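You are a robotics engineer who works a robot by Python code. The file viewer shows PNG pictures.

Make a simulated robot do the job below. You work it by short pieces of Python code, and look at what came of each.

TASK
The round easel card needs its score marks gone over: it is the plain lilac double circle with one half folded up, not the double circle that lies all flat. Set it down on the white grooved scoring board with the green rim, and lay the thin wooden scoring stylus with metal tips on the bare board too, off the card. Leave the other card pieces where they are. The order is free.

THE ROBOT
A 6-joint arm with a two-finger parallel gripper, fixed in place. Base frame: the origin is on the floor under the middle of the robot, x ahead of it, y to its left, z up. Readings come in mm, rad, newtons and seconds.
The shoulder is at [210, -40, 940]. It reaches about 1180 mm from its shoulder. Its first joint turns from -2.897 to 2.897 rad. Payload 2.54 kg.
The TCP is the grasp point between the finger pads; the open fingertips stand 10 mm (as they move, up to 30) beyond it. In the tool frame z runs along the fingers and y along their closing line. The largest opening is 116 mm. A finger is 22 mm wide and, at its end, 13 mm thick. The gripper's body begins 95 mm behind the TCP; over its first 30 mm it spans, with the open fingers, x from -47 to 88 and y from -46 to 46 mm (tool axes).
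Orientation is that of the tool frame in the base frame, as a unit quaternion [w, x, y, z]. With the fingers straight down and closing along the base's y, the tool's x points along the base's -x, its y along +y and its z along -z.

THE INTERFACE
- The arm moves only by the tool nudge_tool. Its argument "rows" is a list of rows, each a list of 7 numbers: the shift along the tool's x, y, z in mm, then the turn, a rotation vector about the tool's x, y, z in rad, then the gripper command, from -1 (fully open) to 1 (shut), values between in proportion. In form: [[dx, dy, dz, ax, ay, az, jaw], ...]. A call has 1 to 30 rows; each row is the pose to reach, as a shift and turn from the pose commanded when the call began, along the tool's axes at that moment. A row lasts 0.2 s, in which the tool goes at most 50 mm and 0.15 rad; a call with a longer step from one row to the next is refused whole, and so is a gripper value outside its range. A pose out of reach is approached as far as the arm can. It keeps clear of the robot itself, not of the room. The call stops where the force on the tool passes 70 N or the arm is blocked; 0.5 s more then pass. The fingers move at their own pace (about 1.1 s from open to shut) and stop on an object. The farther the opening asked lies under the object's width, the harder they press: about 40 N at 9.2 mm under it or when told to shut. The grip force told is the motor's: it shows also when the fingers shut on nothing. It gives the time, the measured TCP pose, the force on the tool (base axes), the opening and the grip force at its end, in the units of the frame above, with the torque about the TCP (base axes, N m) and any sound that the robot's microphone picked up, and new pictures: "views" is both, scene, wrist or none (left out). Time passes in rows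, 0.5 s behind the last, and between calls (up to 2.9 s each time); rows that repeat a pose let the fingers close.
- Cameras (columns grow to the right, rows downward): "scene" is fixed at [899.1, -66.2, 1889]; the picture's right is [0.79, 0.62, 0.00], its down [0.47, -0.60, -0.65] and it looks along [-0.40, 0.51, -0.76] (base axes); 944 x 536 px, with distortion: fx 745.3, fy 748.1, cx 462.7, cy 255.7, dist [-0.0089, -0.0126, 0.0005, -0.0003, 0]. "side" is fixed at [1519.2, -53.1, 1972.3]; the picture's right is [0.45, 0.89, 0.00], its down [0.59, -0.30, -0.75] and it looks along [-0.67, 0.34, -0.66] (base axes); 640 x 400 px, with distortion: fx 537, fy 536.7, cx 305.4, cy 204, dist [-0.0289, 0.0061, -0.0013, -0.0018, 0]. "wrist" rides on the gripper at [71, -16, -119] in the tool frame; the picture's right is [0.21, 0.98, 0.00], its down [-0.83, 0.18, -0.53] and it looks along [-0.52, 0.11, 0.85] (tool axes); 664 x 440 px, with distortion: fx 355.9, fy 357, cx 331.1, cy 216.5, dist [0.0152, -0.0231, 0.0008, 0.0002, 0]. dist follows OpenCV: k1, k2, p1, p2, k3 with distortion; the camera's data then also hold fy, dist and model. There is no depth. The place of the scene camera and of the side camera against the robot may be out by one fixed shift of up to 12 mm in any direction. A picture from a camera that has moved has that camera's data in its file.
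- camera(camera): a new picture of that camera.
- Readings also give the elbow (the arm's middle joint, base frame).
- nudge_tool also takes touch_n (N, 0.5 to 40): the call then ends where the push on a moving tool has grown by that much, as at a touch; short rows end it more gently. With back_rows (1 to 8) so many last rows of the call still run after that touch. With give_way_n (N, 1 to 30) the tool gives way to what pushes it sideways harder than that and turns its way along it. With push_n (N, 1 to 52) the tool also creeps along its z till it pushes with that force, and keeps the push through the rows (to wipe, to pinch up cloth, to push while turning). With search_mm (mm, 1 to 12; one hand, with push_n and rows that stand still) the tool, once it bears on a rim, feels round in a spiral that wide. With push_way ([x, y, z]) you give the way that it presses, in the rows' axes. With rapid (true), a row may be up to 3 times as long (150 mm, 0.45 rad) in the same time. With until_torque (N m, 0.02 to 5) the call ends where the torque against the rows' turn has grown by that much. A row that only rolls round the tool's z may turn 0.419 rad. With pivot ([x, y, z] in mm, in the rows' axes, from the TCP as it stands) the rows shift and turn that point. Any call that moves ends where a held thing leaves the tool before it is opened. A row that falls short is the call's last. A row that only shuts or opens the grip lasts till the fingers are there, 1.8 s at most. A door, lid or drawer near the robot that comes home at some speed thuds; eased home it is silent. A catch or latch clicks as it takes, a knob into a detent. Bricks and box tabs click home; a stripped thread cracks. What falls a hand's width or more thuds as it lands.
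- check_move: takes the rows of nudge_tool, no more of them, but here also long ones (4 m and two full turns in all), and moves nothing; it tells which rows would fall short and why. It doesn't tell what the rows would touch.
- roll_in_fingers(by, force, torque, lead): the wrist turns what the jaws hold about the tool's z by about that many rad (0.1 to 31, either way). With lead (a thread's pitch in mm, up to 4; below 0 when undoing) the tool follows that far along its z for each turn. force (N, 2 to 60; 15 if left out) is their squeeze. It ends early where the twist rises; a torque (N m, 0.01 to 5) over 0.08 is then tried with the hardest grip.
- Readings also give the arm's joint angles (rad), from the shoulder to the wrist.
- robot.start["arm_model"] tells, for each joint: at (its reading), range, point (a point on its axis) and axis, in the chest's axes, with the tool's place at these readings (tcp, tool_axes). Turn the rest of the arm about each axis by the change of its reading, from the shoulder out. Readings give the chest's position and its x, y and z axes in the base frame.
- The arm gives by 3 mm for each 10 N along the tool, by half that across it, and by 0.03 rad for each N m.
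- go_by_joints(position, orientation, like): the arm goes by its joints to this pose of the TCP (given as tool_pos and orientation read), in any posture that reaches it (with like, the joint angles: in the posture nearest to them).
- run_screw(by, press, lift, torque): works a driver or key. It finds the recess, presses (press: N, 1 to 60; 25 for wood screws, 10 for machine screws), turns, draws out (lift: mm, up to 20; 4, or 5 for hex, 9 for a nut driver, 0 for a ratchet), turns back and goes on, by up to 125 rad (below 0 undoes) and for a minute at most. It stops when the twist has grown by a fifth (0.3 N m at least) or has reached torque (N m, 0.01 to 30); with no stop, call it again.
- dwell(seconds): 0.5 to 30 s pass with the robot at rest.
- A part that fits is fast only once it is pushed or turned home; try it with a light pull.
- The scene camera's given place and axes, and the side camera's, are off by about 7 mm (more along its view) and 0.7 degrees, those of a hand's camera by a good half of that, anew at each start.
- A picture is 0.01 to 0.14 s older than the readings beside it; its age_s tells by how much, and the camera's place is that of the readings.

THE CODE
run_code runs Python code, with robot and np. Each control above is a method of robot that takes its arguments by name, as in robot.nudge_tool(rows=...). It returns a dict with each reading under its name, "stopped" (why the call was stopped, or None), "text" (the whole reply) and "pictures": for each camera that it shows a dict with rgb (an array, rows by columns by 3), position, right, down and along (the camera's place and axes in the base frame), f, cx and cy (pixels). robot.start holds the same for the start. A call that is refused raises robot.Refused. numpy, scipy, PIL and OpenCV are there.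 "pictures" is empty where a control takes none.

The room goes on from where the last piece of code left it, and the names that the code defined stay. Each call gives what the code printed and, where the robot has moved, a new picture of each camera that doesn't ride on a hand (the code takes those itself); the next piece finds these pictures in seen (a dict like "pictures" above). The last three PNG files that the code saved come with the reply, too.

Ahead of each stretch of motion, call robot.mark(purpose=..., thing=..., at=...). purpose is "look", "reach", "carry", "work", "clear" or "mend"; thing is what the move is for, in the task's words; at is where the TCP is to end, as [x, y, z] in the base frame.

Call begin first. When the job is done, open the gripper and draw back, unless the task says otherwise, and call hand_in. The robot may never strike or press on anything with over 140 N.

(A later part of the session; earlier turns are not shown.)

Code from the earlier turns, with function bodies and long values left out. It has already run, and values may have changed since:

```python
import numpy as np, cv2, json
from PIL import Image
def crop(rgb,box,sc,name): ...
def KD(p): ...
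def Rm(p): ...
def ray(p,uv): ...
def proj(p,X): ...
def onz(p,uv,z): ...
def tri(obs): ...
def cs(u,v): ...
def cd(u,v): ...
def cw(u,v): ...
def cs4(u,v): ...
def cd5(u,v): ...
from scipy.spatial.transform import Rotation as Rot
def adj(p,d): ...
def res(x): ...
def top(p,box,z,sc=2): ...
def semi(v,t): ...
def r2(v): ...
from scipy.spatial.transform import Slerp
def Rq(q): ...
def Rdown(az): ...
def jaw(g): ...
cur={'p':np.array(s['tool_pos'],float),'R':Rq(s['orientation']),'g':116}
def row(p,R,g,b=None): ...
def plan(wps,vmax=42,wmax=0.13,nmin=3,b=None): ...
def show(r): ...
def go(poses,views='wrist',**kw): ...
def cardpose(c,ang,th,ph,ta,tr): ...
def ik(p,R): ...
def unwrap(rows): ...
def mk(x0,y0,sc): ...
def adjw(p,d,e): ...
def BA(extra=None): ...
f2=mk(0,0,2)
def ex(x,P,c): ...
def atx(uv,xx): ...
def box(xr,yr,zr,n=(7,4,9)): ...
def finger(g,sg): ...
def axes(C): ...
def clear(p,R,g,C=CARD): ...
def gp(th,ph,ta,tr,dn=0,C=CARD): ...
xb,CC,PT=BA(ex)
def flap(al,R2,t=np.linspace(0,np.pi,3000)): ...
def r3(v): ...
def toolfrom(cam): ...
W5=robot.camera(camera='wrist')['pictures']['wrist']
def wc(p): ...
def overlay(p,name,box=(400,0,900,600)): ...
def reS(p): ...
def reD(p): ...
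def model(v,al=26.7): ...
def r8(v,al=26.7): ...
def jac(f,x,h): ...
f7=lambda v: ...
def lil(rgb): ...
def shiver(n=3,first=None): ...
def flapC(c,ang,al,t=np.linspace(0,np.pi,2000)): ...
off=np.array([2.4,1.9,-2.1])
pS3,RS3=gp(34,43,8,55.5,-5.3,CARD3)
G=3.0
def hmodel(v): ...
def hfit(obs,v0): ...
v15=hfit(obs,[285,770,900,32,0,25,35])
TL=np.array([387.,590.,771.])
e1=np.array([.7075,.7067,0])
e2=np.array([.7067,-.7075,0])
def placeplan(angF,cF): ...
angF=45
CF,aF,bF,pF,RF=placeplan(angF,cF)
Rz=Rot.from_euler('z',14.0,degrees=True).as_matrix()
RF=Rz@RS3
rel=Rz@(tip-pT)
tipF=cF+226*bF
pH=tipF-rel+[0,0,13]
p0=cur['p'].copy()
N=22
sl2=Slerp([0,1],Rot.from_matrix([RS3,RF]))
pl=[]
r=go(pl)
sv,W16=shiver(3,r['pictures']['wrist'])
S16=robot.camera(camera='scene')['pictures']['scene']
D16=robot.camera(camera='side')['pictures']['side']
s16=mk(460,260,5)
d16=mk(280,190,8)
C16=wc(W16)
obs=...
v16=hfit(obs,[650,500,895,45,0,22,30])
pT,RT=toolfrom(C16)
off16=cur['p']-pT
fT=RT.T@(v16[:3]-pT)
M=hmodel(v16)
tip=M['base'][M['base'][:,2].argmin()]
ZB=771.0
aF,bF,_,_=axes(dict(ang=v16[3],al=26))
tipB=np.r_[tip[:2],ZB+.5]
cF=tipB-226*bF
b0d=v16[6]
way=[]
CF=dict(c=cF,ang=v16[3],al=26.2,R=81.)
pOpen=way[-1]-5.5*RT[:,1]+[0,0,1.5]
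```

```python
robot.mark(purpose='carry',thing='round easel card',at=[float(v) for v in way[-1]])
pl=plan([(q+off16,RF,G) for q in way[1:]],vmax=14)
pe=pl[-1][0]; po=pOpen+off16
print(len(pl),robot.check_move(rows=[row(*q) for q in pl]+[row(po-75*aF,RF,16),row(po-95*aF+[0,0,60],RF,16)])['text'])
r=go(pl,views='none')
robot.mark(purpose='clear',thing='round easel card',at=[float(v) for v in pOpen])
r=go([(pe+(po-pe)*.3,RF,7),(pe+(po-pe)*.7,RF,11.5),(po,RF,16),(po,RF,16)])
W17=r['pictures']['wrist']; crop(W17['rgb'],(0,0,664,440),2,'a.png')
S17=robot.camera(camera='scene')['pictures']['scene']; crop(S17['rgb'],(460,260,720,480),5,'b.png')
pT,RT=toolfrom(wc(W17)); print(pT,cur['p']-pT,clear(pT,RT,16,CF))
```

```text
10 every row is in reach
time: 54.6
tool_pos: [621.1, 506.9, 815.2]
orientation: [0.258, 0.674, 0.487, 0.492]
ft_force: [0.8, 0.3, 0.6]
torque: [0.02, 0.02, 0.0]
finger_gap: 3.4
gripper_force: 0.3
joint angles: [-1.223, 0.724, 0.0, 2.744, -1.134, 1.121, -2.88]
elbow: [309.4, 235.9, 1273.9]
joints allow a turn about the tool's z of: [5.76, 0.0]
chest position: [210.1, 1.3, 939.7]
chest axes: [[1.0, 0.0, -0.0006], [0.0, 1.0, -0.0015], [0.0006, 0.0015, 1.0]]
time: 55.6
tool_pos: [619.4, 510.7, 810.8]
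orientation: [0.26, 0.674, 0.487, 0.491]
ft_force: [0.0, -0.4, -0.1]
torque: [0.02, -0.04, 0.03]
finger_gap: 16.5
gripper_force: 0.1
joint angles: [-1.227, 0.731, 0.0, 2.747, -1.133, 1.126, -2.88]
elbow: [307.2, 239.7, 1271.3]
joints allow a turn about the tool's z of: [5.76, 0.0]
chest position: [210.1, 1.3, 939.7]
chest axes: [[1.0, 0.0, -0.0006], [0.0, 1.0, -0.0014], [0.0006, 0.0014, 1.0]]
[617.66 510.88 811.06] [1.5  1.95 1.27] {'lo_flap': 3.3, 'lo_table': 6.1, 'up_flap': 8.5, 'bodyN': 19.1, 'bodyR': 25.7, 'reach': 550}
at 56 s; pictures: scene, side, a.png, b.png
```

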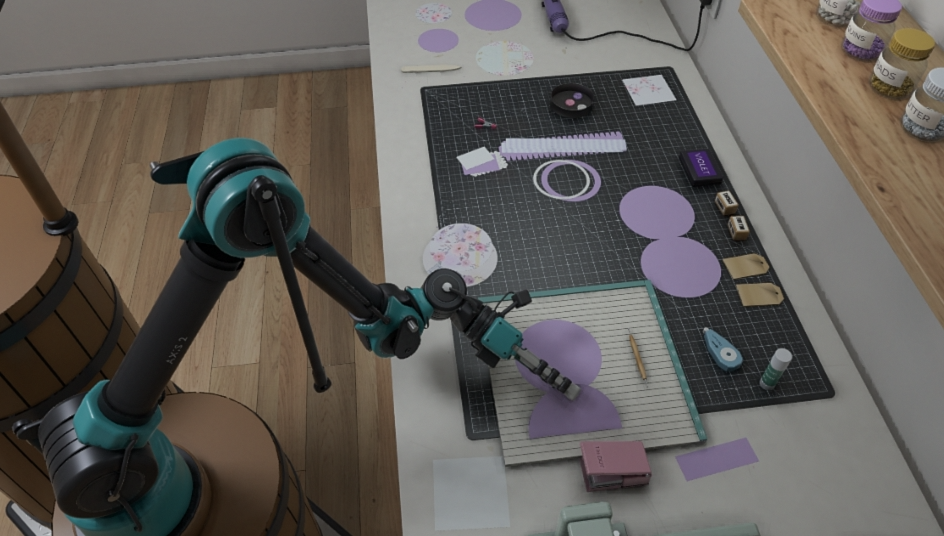

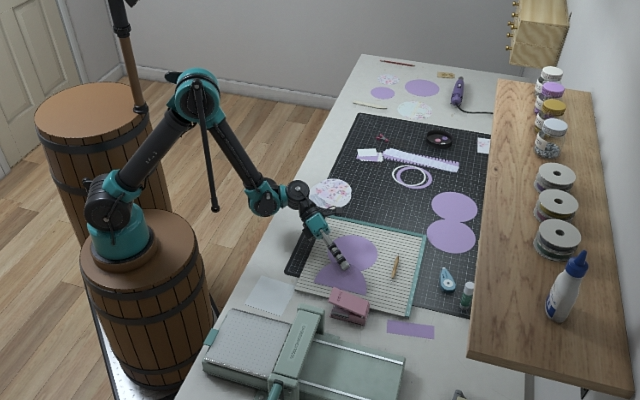

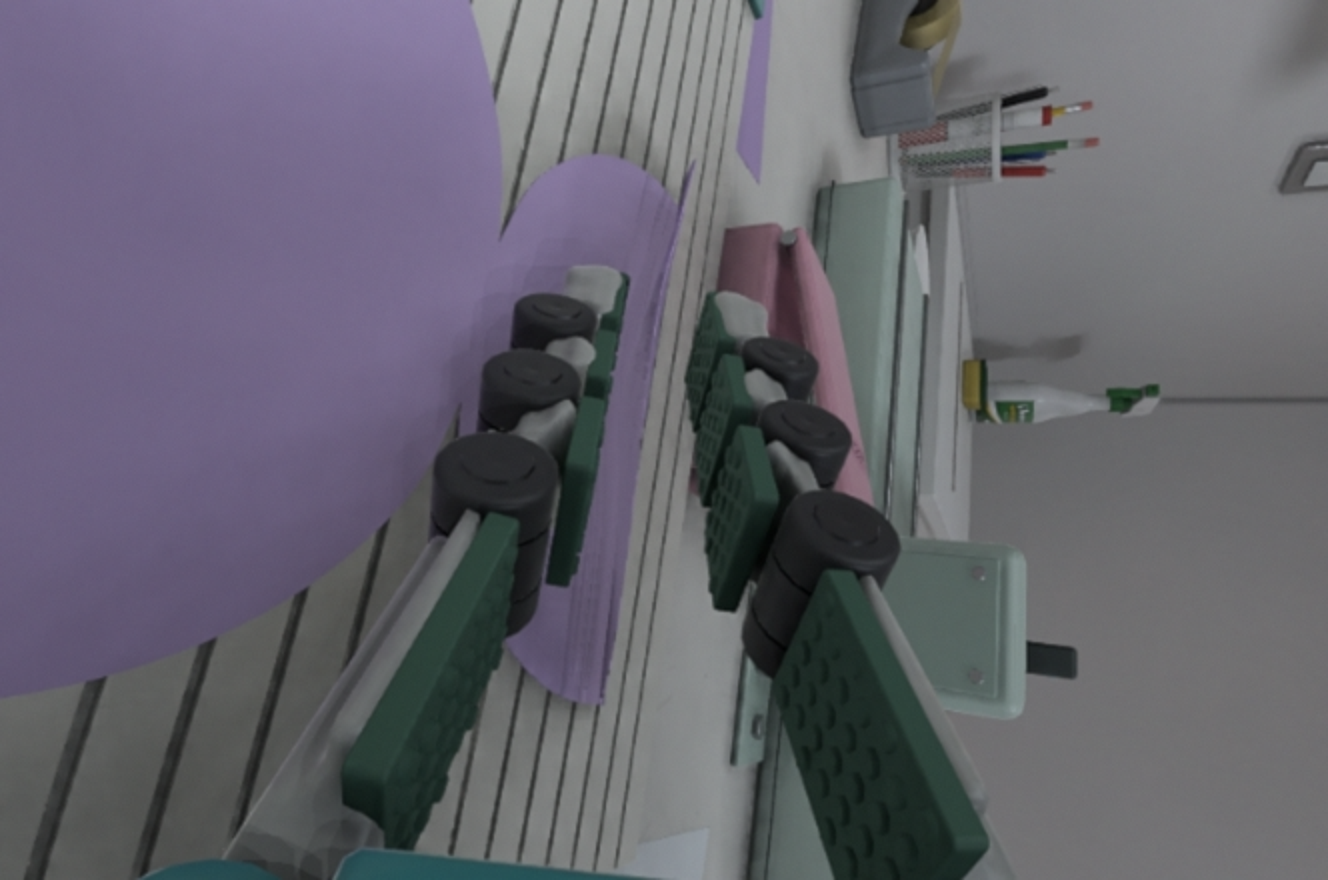

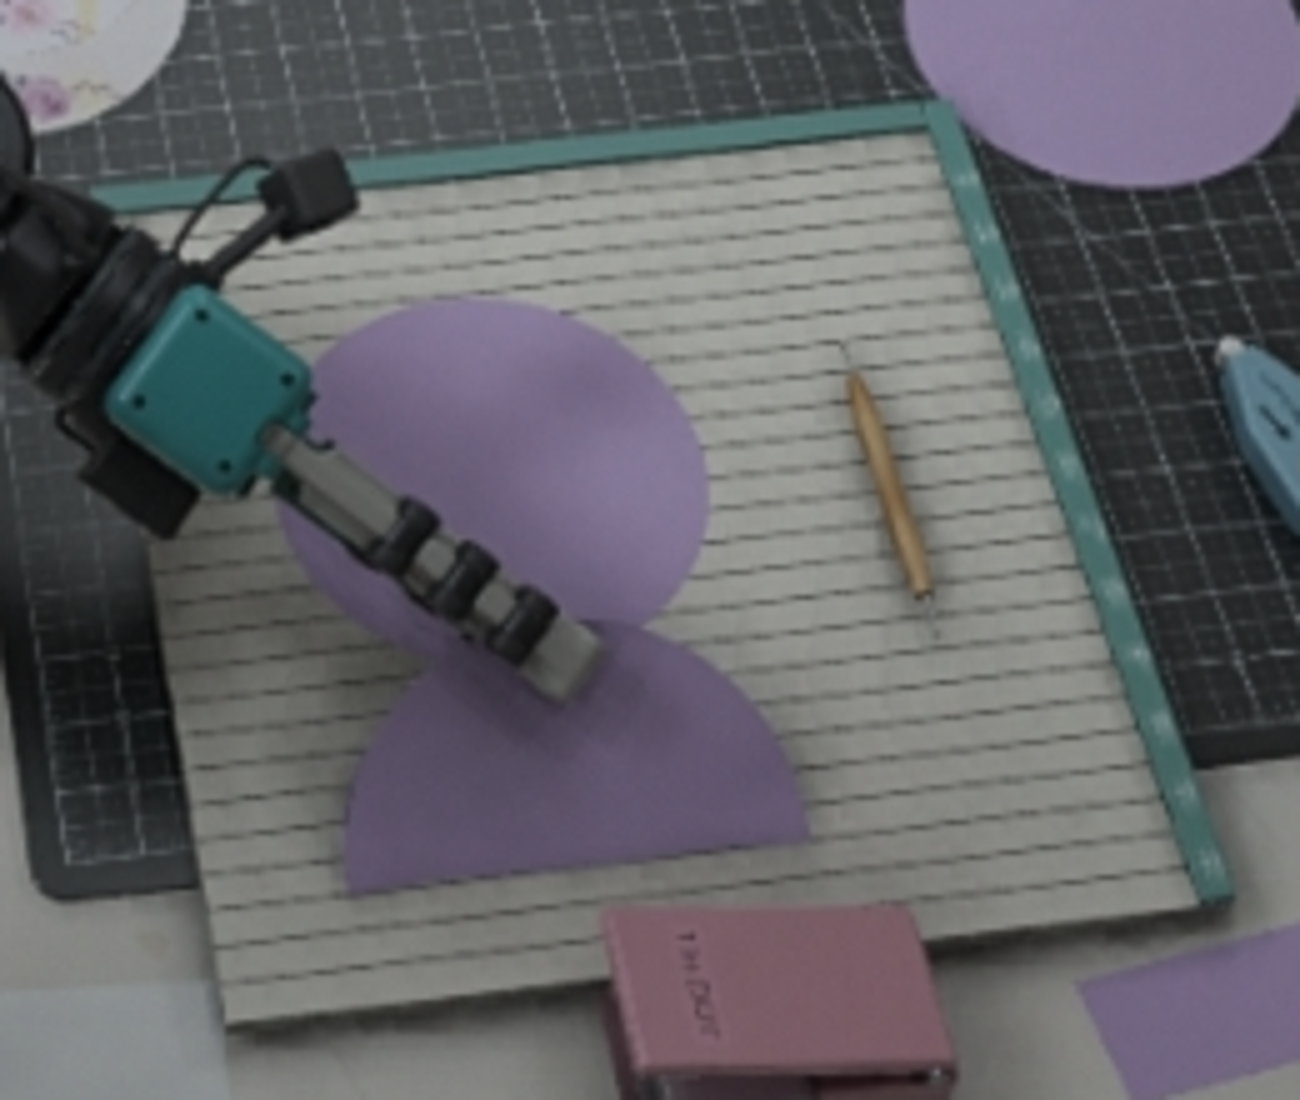

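```python
def avg(cam,n=6):
    ps=[robot.camera(camera=cam)['pictures'][cam] for _ in range(n)]; p=dict(ps[0]); p['rgb']=np.mean([q['rgb'] for q in ps],0).round().astype(np.uint8); return p
S18=avg('scene'); D18=avg('side')
bx=(90,250,830,1010)
Image.fromarray(np.hstack([top(CC['S'],bx,762,3.6),top(reS(S18),bx,762,3.6),top(reD(D18),bx,762,3.6)])).save('a.png')
bx=(90,440,820,1190)
Image.fromarray(np.hstack([top(CC['S'],bx,762,2.4),top(reS(S18),bx,762,2.4)])).save('b.png')
bx=(90,250,830,1010)
Image.fromarray(np.hstack([top(CC['W0'],bx,762,3.6),top(CC['W4'],bx,762,3.6),top(wc(W5),bx,762,3.6)])).save('c.png')
```

```text
at 56 s; pictures: a.png, b.png, c.png
```

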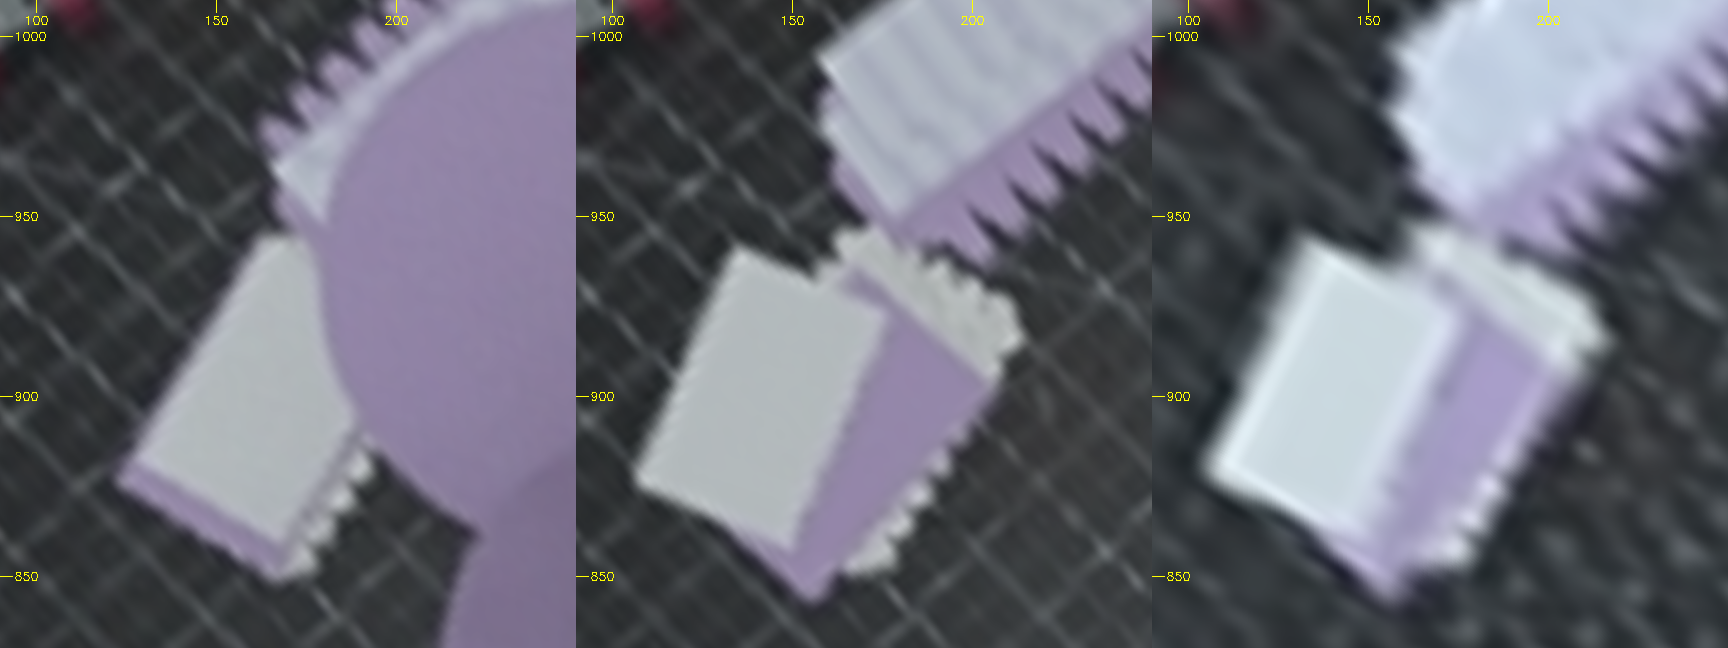

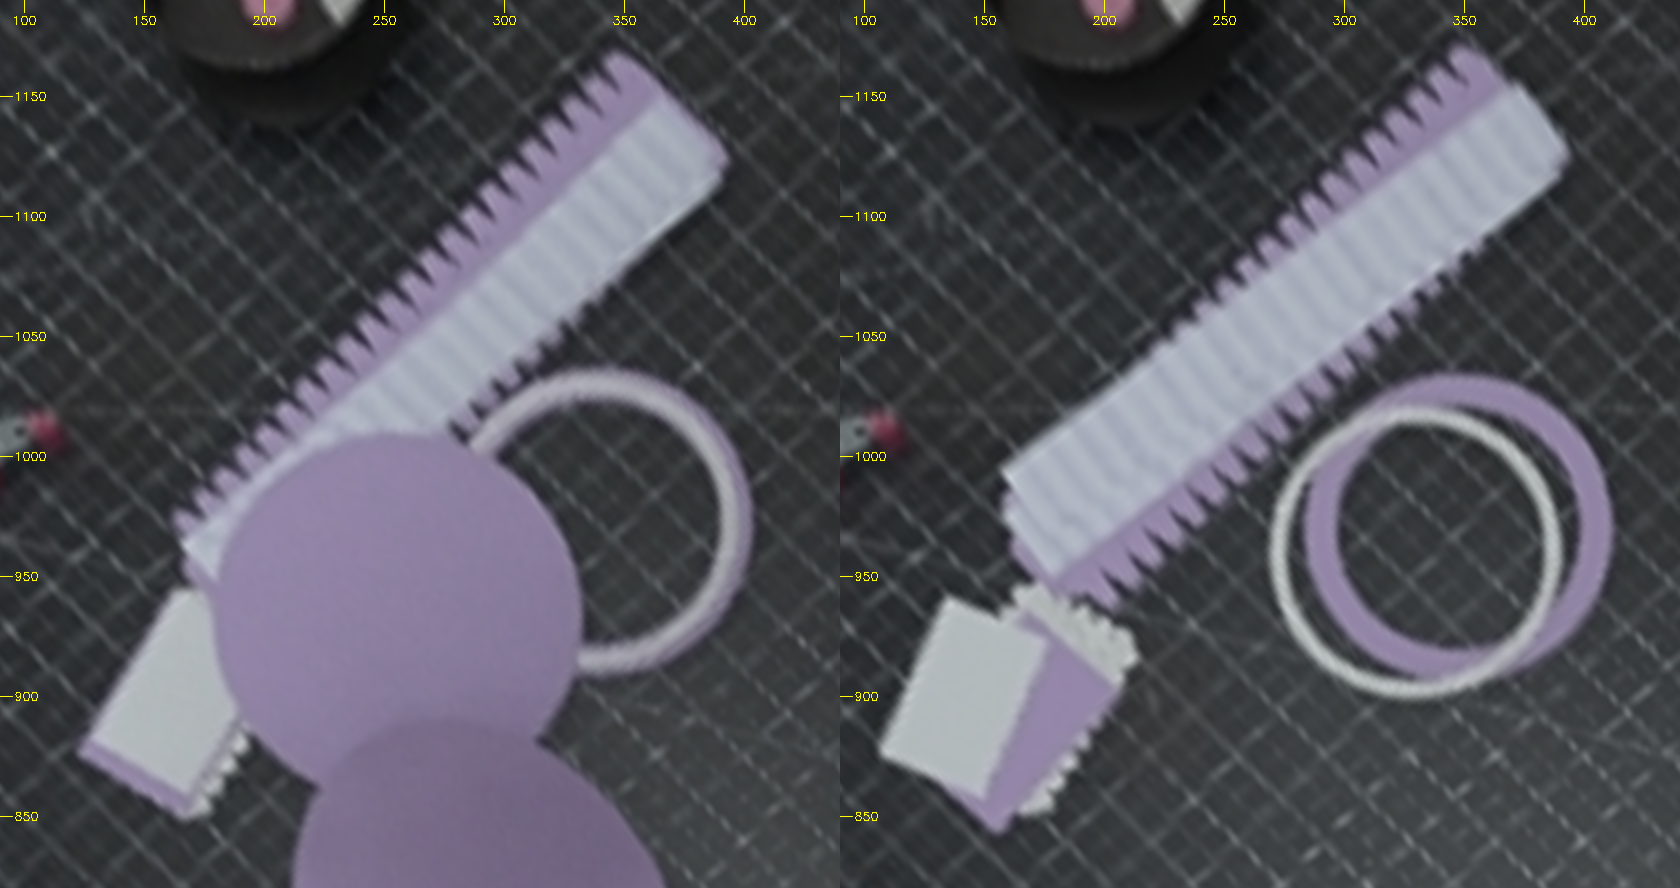

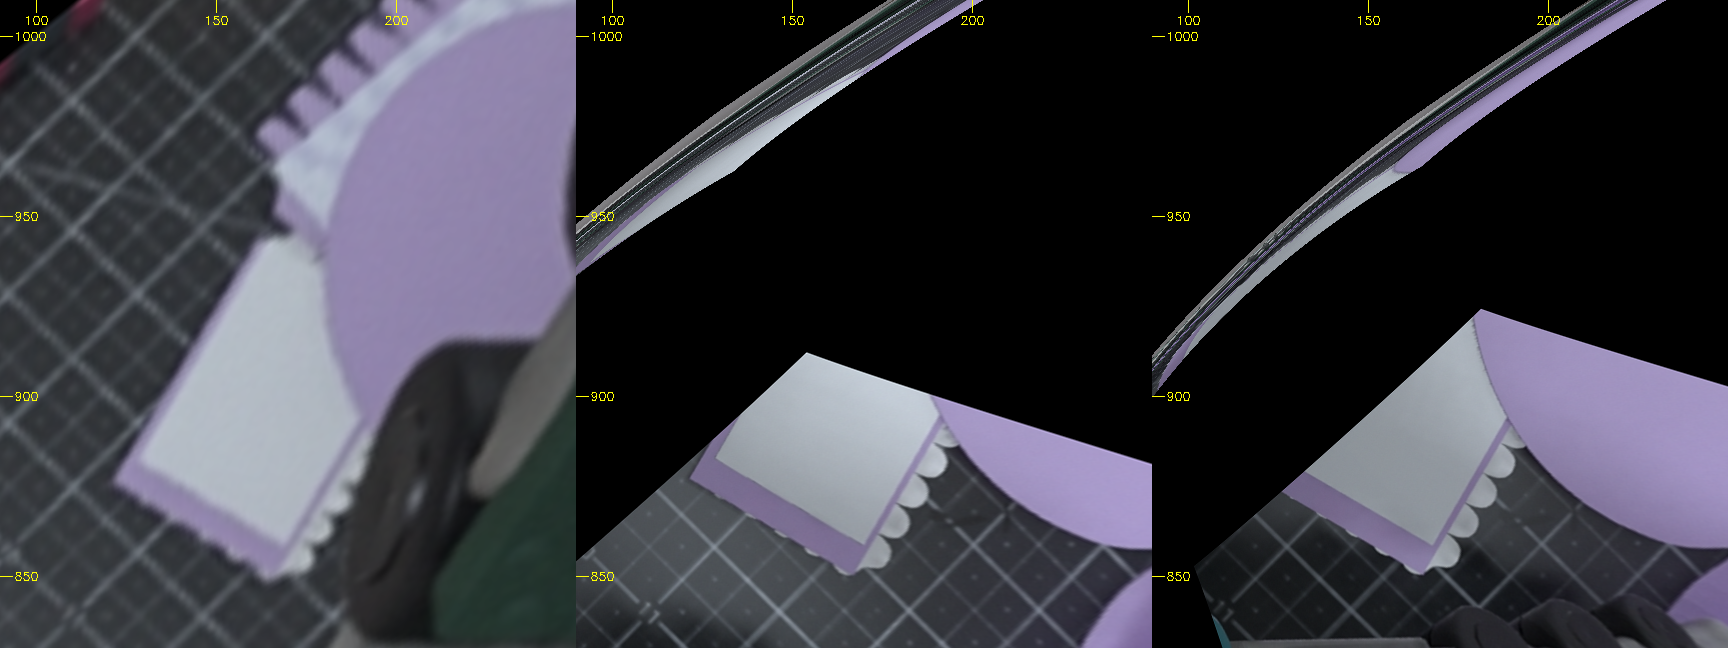

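```python
p0=cur['p'].copy()
wps=[(p0-40*aF,RF,16),(p0-72*aF+[0,0,3],RF,16),(p0-92*aF+[0,0,60],RF,22),(p0-95*aF+[0,0,170],RF,116)]
pl=plan(wps,vmax=24); pl=[(p,R,g) for p,R,g in pl]
for q in pl: print(q[0],round(q[2]),clear(q[0]-off16,q[1],q[2],CF))
ck=robot.check_move(rows=[row(*q) for q in pl])['text']; print(ck)
if 'every row' in ck:
    robot.mark(purpose='clear',thing='round easel card',at=[float(v) for v in pl[-1][0]])
    r=go(pl)
    crop(r['pictures']['wrist']['rgb'],(0,0,664,440),2,'a.png')
    S19=avg('scene',3); Image.fromarray(top(reS(S19),(330,900,300,870),771,2)).save('b.png')
```

```text
[614.51 508.29 812.33] 16 {'lo_flap': 3.9, 'lo_table': 6.2, 'up_flap': 8.3, 'bodyN': 18.5, 'bodyR': 25.0, 'reach': 546}
[603.21 497.27 812.33] 16 {'lo_flap': 4.3, 'lo_table': 6.2, 'up_flap': 8.3, 'bodyN': 18.5, 'bodyR': 25.0, 'reach': 532}
[586.37 480.86 812.44] 16 {'lo_flap': 5.2, 'lo_table': 6.4, 'up_flap': 8.4, 'bodyN': 18.6, 'bodyR': 25.1, 'reach': 512}
[569.17 464.08 814.8 ] 16 {'lo_flap': None, 'lo_table': 8.7, 'up_flap': None, 'bodyN': 20.9, 'bodyR': 27.5, 'reach': 491}
[560.86 455.98 826.77] 18 {'lo_flap': None, 'lo_table': 19.9, 'up_flap': None, 'bodyN': 32.9, 'bodyR': 39.4, 'reach': 480}
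[555.21 450.46 852.75] 20 {'lo_flap': None, 'lo_table': 44.9, 'up_flap': None, 'bodyN': 58.9, 'bodyR': 65.4, 'reach': 473}
[553.08 448.39 877.83] 27 {'lo_flap': None, 'lo_table': 67.2, 'up_flap': None, 'bodyN': 84.0, 'bodyR': 90.5, 'reach': 471}
[552.31 447.64 900.49] 47 {'lo_flap': None, 'lo_table': 81.7, 'up_flap': None, 'bodyN': 106.6, 'bodyR': 113.2, 'reach': 472}
[551.74 447.09 923.45] 66 {'lo_flap': None, 'lo_table': 96.4, 'up_flap': None, 'bodyN': 129.6, 'bodyR': 136.1, 'reach': 475}
[551.36 446.72 946.73] 86 {'lo_flap': None, 'lo_table': 111.5, 'up_flap': None, 'bodyN': 152.9, 'bodyR': 159.4, 'reach': 478}
[551.19 446.55 966.4 ] 103 {'lo_flap': None, 'lo_table': 124.3, 'up_flap': None, 'bodyN': 172.5, 'bodyR': 179.1, 'reach': 483}
[551.15 446.51 978.33] 113 {'lo_flap': None, 'lo_table': 132.2, 'up_flap': None, 'bodyN': 184.5, 'bodyR': 191.0, 'reach': 486}
[551.15 446.51 982.33] 116 {'lo_flap': None, 'lo_table': 134.8, 'up_flap': None, 'bodyN': 188.5, 'bodyR': 195.0, 'reach': 487}
every row is in reach
time: 58.5
tool_pos: [552.3, 441.9, 981.0]
orientation: [0.259, 0.675, 0.485, 0.492]
ft_force: [-0.6, 0.1, -1.1]
torque: [0.02, 0.02, 0.01]
finger_gap: 115.9
gripper_force: 0.1
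joint angles: [-1.314, 0.237, 0.0, 2.423, -1.15, 1.208, -2.836]
elbow: [236.0, 61.5, 1375.7]
joints allow a turn about the tool's z of: [5.76, -0.175]
chest position: [210.0, 0.7, 939.7]
chest axes: [[1.0, 0.0, -0.0006], [0.0, 1.0, -0.0009], [0.0006, 0.0009, 1.0]]
at 59 s; pictures: scene, side, a.png, b.png
```

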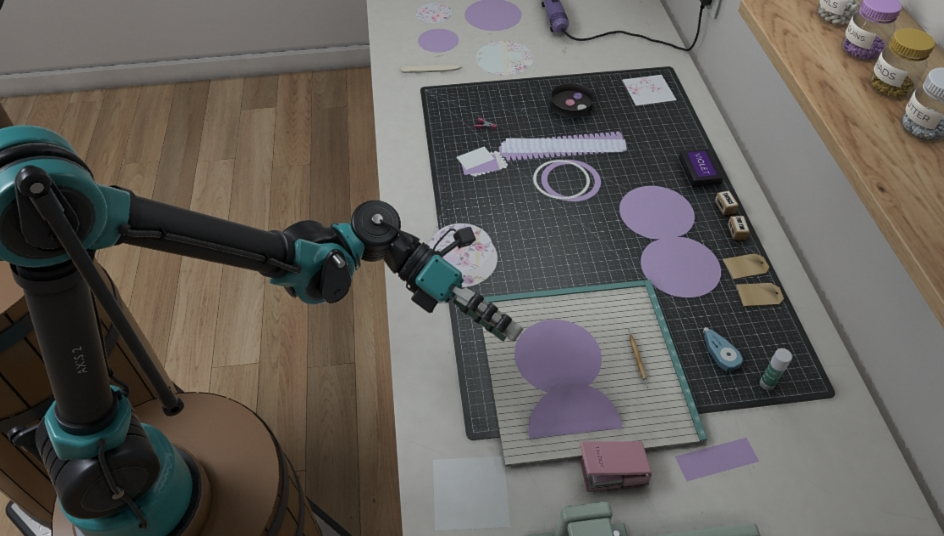

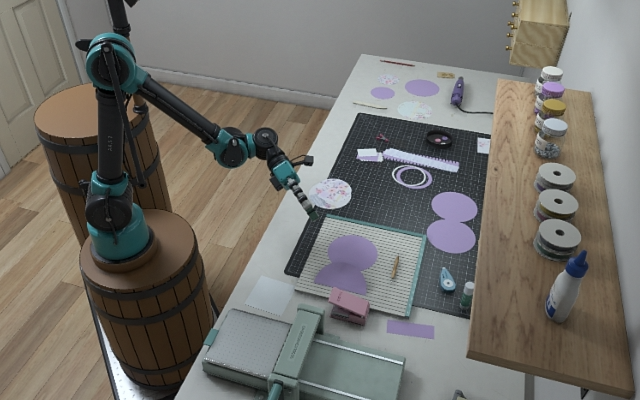

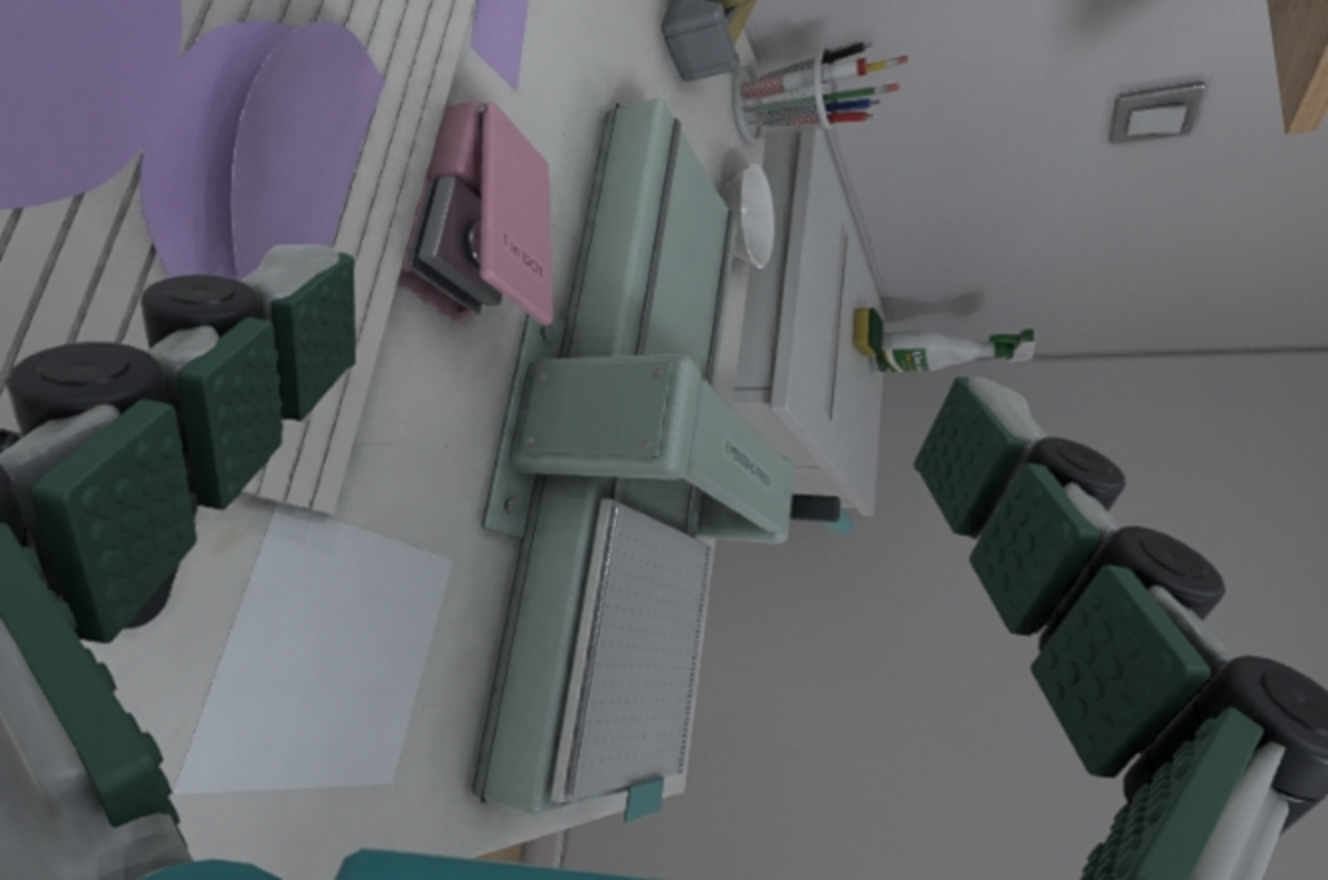

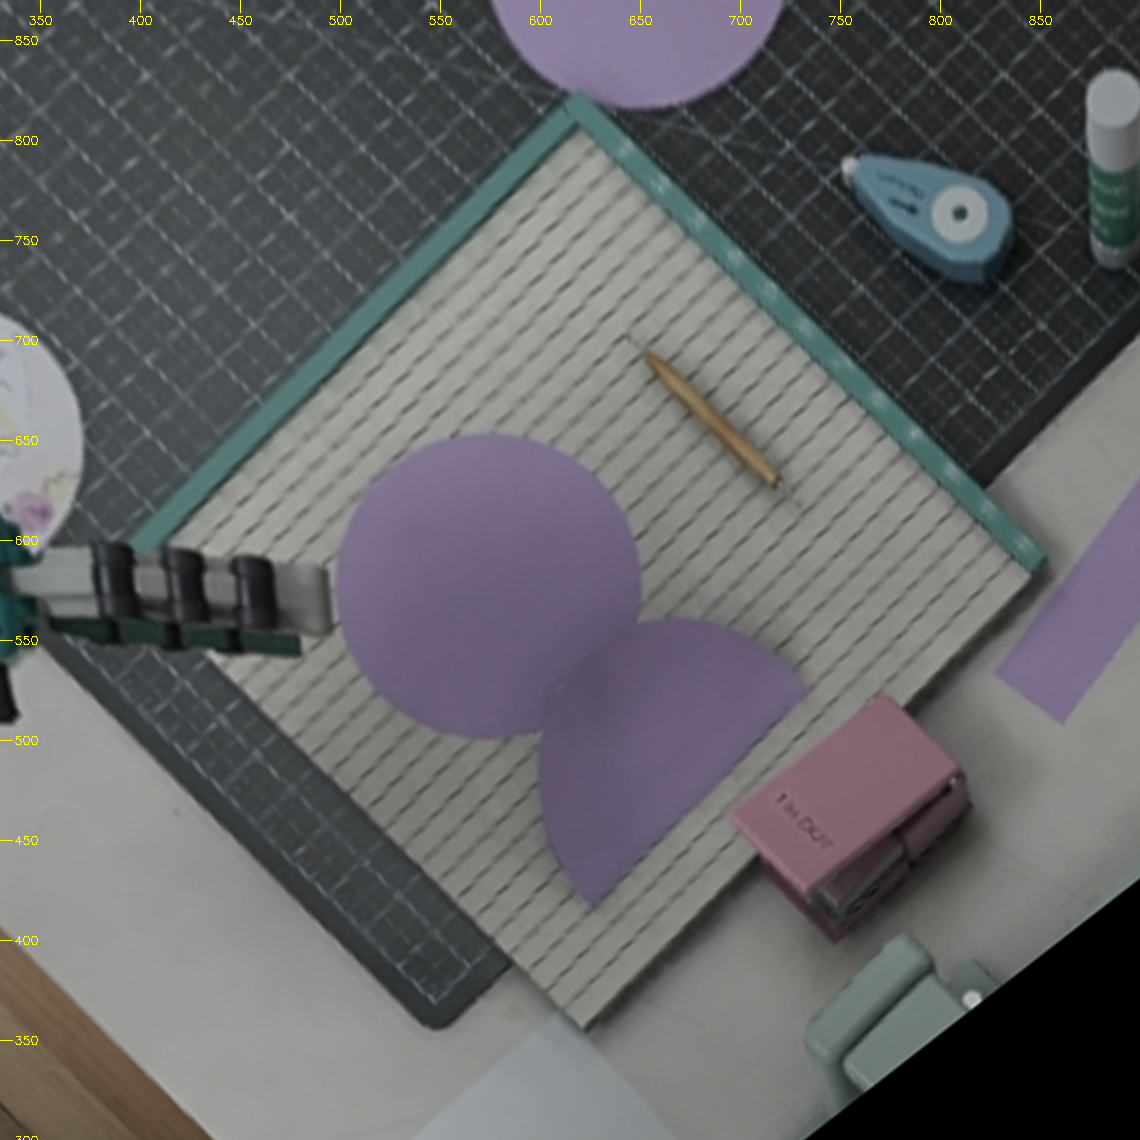

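Request:
hand_in()

```text
Handed in.
```

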